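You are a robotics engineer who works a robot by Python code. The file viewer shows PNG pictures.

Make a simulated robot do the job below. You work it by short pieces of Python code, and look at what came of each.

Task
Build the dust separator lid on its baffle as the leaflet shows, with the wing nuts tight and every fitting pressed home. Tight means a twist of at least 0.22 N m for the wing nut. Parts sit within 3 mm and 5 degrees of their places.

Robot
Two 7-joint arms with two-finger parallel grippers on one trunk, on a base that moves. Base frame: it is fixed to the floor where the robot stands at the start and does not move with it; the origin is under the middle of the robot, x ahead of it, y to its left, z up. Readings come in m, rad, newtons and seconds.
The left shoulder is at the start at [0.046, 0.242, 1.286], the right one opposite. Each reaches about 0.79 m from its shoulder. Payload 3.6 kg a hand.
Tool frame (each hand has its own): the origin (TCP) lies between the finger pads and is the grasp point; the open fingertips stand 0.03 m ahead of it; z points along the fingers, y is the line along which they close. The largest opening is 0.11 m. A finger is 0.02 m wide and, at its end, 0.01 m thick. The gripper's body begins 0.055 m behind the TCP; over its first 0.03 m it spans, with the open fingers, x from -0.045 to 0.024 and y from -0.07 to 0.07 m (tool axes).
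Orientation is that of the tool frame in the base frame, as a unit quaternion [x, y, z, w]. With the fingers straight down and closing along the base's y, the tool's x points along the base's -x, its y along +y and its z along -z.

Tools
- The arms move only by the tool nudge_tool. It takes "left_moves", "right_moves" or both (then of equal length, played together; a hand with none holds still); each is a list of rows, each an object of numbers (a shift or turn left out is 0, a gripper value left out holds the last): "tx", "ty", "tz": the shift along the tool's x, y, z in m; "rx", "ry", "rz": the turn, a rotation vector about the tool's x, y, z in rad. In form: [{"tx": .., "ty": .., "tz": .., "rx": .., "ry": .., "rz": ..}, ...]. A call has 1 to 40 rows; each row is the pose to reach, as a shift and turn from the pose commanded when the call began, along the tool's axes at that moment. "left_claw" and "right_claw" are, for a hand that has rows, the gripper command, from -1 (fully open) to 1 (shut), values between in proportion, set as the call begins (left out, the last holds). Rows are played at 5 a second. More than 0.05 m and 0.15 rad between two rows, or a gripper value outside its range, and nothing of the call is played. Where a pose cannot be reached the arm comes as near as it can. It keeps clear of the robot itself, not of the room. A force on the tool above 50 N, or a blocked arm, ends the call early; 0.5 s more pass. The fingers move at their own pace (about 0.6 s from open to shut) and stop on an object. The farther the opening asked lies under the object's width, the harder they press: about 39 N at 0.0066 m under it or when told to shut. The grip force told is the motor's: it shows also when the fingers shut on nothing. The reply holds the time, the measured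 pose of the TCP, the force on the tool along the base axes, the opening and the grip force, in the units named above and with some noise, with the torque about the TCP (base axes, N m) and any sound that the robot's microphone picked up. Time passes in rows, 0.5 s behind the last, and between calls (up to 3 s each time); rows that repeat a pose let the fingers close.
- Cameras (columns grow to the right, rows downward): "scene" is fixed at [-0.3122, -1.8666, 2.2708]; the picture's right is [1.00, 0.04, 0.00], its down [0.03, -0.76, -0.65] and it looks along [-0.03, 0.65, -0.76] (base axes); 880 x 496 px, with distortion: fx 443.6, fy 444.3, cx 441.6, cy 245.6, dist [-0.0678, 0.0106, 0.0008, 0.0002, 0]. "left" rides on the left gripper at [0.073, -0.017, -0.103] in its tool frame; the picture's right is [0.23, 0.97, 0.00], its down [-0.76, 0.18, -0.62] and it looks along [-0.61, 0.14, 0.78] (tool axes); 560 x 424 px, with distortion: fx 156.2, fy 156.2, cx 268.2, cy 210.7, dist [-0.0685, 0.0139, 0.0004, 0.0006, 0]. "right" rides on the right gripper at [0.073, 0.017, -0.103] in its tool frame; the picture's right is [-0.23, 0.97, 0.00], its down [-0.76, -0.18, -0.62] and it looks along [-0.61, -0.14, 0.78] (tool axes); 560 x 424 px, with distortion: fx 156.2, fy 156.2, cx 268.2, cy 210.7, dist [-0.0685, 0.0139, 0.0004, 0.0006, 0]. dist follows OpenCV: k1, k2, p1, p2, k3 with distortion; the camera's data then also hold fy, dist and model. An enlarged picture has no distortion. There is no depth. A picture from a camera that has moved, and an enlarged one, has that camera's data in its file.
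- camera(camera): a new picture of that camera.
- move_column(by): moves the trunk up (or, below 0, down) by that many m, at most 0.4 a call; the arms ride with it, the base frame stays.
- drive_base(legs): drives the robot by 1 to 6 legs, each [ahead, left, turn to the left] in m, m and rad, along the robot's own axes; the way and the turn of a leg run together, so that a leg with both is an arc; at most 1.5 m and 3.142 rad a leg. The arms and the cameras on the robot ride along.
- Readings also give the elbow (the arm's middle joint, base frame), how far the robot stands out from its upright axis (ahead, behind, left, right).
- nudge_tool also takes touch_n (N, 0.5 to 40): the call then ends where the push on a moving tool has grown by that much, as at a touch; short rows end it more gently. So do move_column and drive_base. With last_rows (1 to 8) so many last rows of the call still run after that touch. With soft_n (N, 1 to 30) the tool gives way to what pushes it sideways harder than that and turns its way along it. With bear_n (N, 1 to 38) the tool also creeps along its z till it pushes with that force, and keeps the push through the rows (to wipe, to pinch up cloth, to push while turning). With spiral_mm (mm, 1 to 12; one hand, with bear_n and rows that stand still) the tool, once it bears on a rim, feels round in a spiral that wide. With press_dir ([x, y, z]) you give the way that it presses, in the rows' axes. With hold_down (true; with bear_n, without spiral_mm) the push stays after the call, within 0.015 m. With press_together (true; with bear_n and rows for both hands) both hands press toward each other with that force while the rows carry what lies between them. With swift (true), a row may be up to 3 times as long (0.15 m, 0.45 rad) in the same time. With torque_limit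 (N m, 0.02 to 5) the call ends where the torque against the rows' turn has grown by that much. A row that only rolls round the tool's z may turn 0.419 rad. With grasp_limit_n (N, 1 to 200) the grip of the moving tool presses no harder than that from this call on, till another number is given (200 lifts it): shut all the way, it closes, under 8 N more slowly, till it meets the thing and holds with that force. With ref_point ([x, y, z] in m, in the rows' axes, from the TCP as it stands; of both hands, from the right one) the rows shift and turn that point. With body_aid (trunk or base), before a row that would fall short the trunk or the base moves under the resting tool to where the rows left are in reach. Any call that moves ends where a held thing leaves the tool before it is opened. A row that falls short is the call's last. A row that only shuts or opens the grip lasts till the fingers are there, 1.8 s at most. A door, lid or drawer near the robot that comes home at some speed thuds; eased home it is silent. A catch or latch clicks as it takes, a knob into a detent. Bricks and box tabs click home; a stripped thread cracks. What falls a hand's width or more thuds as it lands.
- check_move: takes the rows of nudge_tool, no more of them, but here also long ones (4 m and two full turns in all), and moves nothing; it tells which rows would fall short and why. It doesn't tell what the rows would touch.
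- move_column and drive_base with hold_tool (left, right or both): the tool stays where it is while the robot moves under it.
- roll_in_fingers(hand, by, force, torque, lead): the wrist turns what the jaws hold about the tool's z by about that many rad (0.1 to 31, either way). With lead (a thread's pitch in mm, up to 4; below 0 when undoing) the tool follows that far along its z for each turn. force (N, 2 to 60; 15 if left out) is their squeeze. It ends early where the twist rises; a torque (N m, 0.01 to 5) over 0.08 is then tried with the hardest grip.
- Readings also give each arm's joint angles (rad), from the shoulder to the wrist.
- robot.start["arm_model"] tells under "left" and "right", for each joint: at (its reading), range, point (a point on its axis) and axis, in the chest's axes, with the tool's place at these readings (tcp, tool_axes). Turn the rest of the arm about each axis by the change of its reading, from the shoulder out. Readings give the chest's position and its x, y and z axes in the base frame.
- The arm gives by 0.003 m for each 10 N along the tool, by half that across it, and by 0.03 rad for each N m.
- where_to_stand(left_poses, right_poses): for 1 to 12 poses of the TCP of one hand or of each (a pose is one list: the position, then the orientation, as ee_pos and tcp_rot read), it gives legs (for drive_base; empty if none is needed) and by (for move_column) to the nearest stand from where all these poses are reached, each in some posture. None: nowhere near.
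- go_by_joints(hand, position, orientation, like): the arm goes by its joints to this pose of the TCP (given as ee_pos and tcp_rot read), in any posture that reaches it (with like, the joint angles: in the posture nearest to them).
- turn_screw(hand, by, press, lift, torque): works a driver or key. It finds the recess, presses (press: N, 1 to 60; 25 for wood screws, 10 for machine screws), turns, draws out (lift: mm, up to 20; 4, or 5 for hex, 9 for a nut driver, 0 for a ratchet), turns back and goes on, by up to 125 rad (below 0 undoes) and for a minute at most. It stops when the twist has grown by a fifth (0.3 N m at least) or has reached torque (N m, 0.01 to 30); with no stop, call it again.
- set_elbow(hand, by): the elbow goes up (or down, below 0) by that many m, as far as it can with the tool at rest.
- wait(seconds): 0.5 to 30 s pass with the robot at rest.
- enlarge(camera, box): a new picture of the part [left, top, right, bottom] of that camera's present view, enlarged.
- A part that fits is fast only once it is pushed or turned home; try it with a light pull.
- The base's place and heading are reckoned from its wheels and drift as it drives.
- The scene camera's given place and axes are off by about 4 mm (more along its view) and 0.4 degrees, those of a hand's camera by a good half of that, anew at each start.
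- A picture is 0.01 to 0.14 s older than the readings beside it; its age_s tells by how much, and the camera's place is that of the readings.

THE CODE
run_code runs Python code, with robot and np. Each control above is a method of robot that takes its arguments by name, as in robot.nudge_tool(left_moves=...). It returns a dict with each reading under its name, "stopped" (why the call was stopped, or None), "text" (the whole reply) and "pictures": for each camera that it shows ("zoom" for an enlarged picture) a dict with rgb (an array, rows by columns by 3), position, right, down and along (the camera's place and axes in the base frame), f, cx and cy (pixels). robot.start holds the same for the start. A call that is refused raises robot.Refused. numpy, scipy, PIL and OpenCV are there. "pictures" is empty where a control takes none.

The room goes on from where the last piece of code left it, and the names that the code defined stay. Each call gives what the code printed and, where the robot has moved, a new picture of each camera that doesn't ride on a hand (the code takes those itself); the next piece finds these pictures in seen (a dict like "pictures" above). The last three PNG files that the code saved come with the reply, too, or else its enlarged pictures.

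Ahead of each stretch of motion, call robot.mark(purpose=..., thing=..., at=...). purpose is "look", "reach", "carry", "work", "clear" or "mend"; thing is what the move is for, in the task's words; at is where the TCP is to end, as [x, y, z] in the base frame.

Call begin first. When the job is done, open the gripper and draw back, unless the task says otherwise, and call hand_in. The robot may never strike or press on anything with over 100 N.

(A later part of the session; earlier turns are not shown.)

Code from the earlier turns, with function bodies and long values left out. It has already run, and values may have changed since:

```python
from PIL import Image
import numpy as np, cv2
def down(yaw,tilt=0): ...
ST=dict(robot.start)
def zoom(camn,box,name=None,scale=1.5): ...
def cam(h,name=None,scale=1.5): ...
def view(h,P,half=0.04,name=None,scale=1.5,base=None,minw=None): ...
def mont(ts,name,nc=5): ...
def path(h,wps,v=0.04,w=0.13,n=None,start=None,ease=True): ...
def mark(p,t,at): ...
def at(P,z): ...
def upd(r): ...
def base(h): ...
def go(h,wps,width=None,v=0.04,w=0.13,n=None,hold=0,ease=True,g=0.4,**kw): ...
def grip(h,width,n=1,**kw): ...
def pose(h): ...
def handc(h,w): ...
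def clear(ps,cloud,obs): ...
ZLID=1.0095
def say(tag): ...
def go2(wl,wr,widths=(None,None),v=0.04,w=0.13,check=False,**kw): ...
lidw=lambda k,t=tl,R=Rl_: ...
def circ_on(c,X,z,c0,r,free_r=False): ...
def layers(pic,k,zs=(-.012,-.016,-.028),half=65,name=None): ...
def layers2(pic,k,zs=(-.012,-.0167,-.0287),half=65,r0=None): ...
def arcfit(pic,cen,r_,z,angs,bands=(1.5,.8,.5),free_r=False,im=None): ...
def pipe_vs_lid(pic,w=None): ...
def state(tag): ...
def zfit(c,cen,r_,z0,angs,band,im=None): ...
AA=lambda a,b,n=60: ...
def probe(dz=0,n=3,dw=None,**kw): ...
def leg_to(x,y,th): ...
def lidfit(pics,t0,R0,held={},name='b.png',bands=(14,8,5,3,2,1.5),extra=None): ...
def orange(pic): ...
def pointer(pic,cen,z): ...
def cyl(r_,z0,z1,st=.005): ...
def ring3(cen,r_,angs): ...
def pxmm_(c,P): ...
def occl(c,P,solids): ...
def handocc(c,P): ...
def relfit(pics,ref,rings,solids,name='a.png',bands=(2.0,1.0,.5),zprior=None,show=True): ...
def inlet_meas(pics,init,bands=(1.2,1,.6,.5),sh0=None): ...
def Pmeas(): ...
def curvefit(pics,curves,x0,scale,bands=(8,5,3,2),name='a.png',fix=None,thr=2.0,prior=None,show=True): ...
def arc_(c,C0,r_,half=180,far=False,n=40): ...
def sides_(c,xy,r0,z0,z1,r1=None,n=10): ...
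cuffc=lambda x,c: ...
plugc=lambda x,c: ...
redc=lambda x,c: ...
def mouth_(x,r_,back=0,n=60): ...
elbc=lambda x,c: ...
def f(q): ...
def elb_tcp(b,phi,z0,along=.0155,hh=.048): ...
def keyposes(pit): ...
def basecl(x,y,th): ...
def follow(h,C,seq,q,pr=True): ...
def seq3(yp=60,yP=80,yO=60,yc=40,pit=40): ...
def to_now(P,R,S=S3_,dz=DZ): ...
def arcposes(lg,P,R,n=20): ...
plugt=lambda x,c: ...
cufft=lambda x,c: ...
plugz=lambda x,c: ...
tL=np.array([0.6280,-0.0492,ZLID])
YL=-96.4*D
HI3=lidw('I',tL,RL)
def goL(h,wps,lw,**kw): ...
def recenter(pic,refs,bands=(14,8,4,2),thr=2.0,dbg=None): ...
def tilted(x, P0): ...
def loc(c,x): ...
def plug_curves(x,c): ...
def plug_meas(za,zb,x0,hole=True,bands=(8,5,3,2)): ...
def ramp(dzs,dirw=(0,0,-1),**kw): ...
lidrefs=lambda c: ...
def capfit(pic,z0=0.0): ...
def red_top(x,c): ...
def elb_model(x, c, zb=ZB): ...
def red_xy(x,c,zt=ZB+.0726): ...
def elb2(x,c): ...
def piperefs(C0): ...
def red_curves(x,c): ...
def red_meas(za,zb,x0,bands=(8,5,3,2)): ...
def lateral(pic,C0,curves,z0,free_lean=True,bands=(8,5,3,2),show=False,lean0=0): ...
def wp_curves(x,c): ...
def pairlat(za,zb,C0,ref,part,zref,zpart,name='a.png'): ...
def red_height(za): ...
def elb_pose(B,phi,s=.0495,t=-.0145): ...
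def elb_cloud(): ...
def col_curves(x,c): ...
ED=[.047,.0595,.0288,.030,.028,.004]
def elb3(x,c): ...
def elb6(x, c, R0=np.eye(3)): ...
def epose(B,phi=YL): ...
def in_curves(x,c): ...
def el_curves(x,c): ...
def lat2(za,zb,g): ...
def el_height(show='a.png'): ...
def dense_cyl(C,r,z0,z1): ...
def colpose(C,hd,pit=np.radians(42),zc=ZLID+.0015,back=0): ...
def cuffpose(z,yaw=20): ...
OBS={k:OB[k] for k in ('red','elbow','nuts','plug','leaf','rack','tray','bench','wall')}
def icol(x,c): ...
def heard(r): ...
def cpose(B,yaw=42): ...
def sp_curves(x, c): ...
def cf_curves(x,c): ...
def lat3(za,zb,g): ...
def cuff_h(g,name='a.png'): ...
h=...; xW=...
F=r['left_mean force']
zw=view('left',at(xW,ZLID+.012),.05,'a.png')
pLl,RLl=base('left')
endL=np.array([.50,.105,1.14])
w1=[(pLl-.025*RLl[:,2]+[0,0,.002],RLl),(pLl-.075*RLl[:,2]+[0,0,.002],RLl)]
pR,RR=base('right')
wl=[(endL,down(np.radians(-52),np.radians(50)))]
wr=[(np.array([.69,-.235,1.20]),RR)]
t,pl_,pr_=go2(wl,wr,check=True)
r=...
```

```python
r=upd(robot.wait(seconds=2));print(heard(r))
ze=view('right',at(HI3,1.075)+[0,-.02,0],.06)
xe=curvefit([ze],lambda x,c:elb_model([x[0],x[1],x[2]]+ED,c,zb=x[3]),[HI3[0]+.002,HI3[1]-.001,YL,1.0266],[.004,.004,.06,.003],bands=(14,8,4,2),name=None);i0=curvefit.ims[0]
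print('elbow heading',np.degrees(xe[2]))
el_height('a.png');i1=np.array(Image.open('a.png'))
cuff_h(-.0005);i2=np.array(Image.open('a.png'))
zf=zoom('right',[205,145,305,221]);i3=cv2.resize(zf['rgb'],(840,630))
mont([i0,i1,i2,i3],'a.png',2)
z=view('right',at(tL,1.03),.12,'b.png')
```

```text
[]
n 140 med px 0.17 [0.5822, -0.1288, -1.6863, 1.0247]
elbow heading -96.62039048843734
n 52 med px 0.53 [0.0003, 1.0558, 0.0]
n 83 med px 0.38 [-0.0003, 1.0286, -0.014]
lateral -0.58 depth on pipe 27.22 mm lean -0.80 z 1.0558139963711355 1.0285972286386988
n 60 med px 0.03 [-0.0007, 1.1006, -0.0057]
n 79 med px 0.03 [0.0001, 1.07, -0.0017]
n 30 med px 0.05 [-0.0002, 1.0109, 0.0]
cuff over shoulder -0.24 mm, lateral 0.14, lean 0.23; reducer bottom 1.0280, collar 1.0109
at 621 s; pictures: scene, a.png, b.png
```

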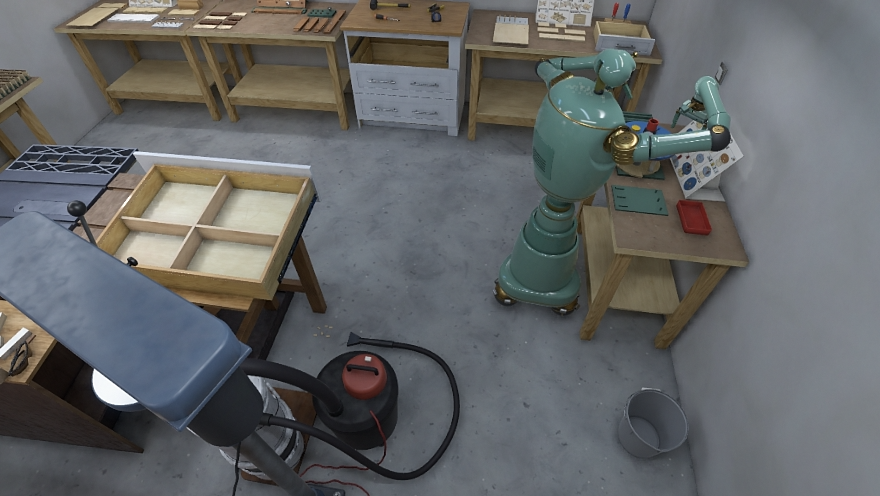

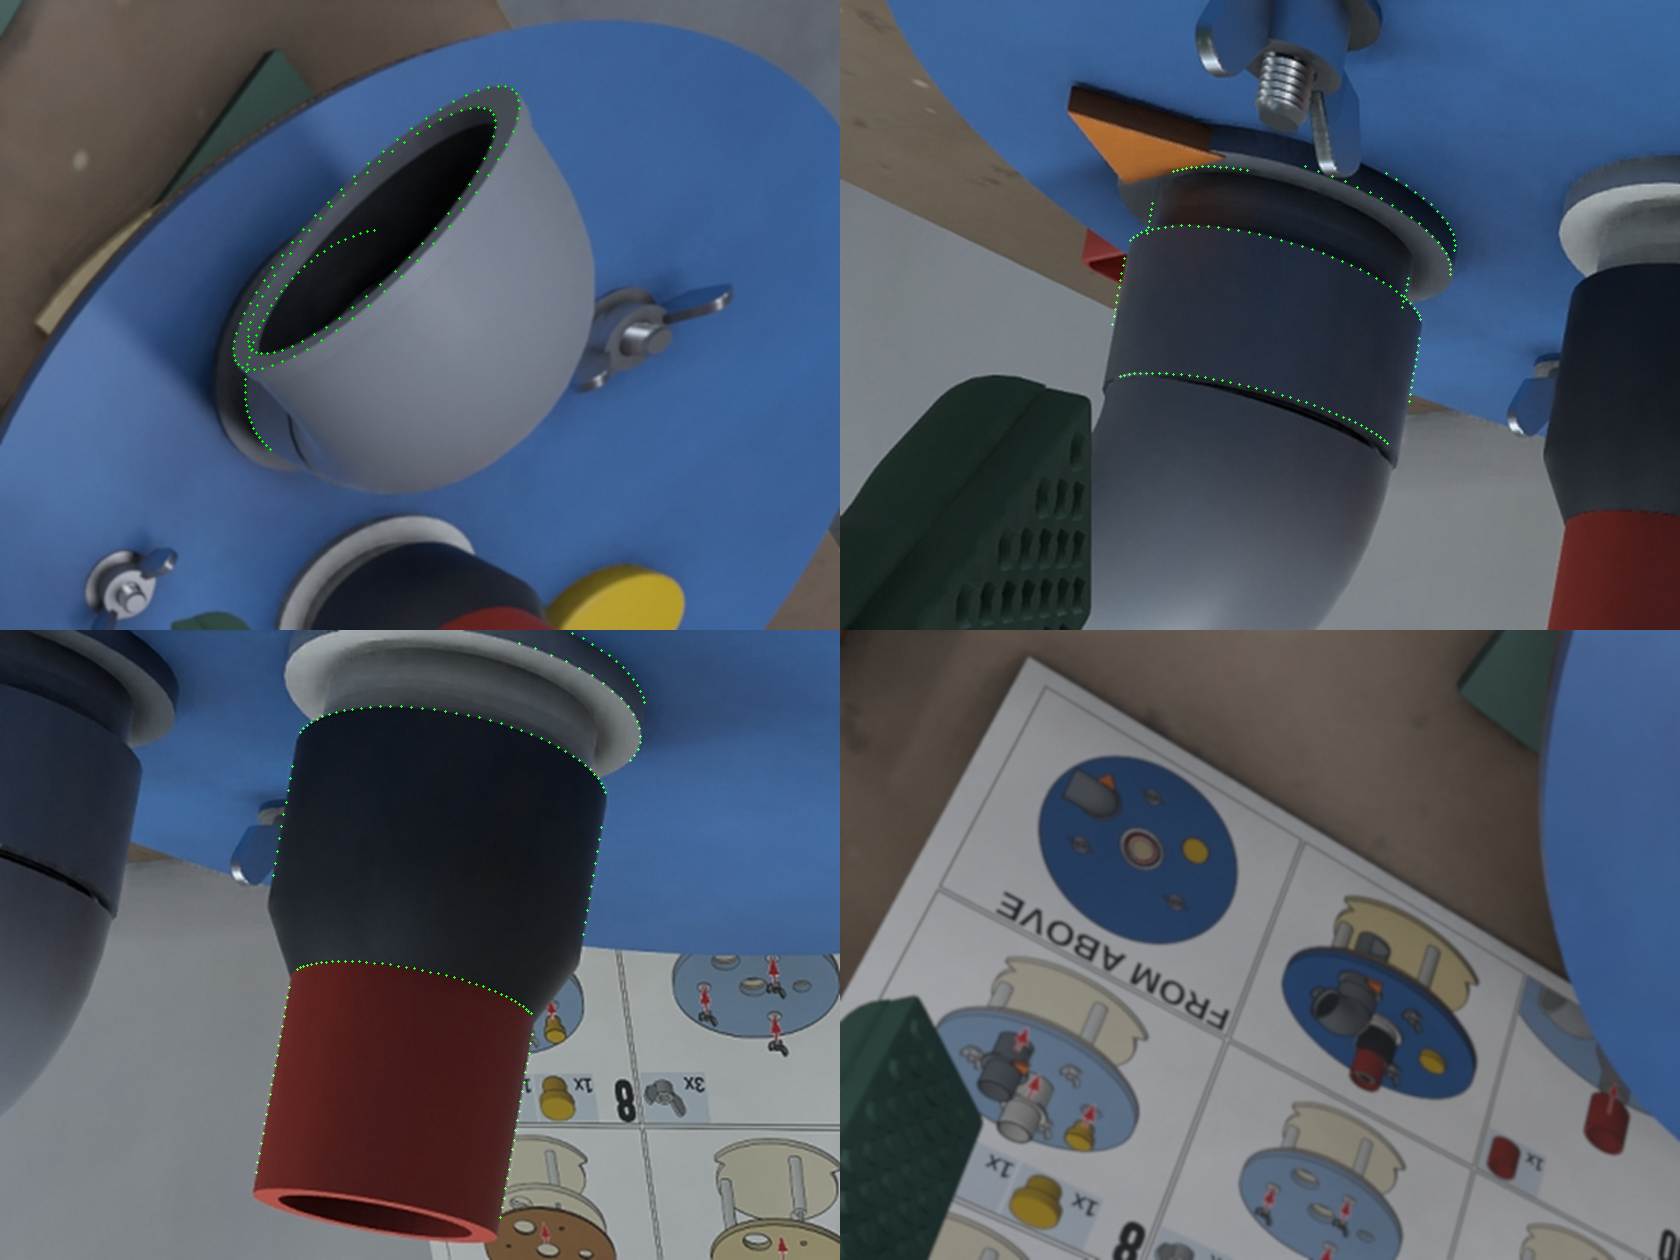

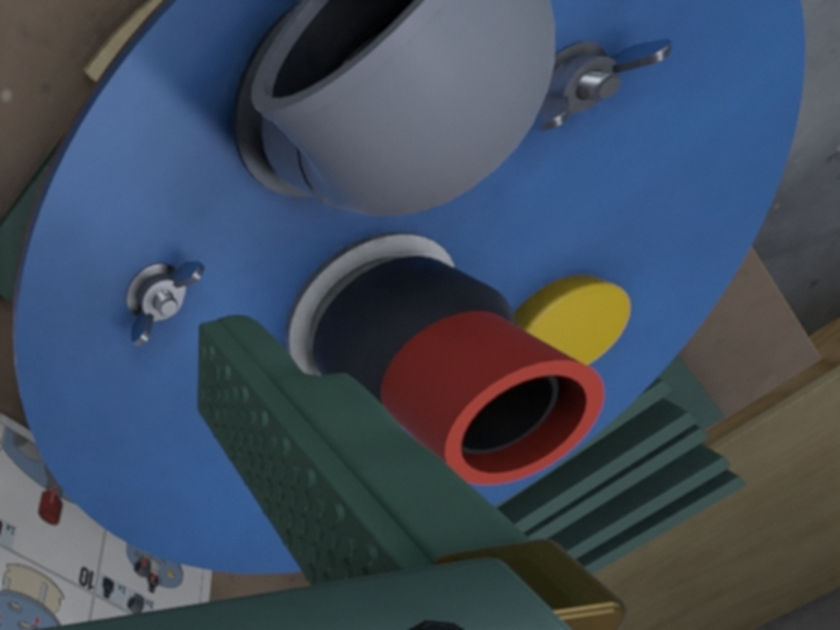

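Request:
hand_in()

```text
Handed in.
```

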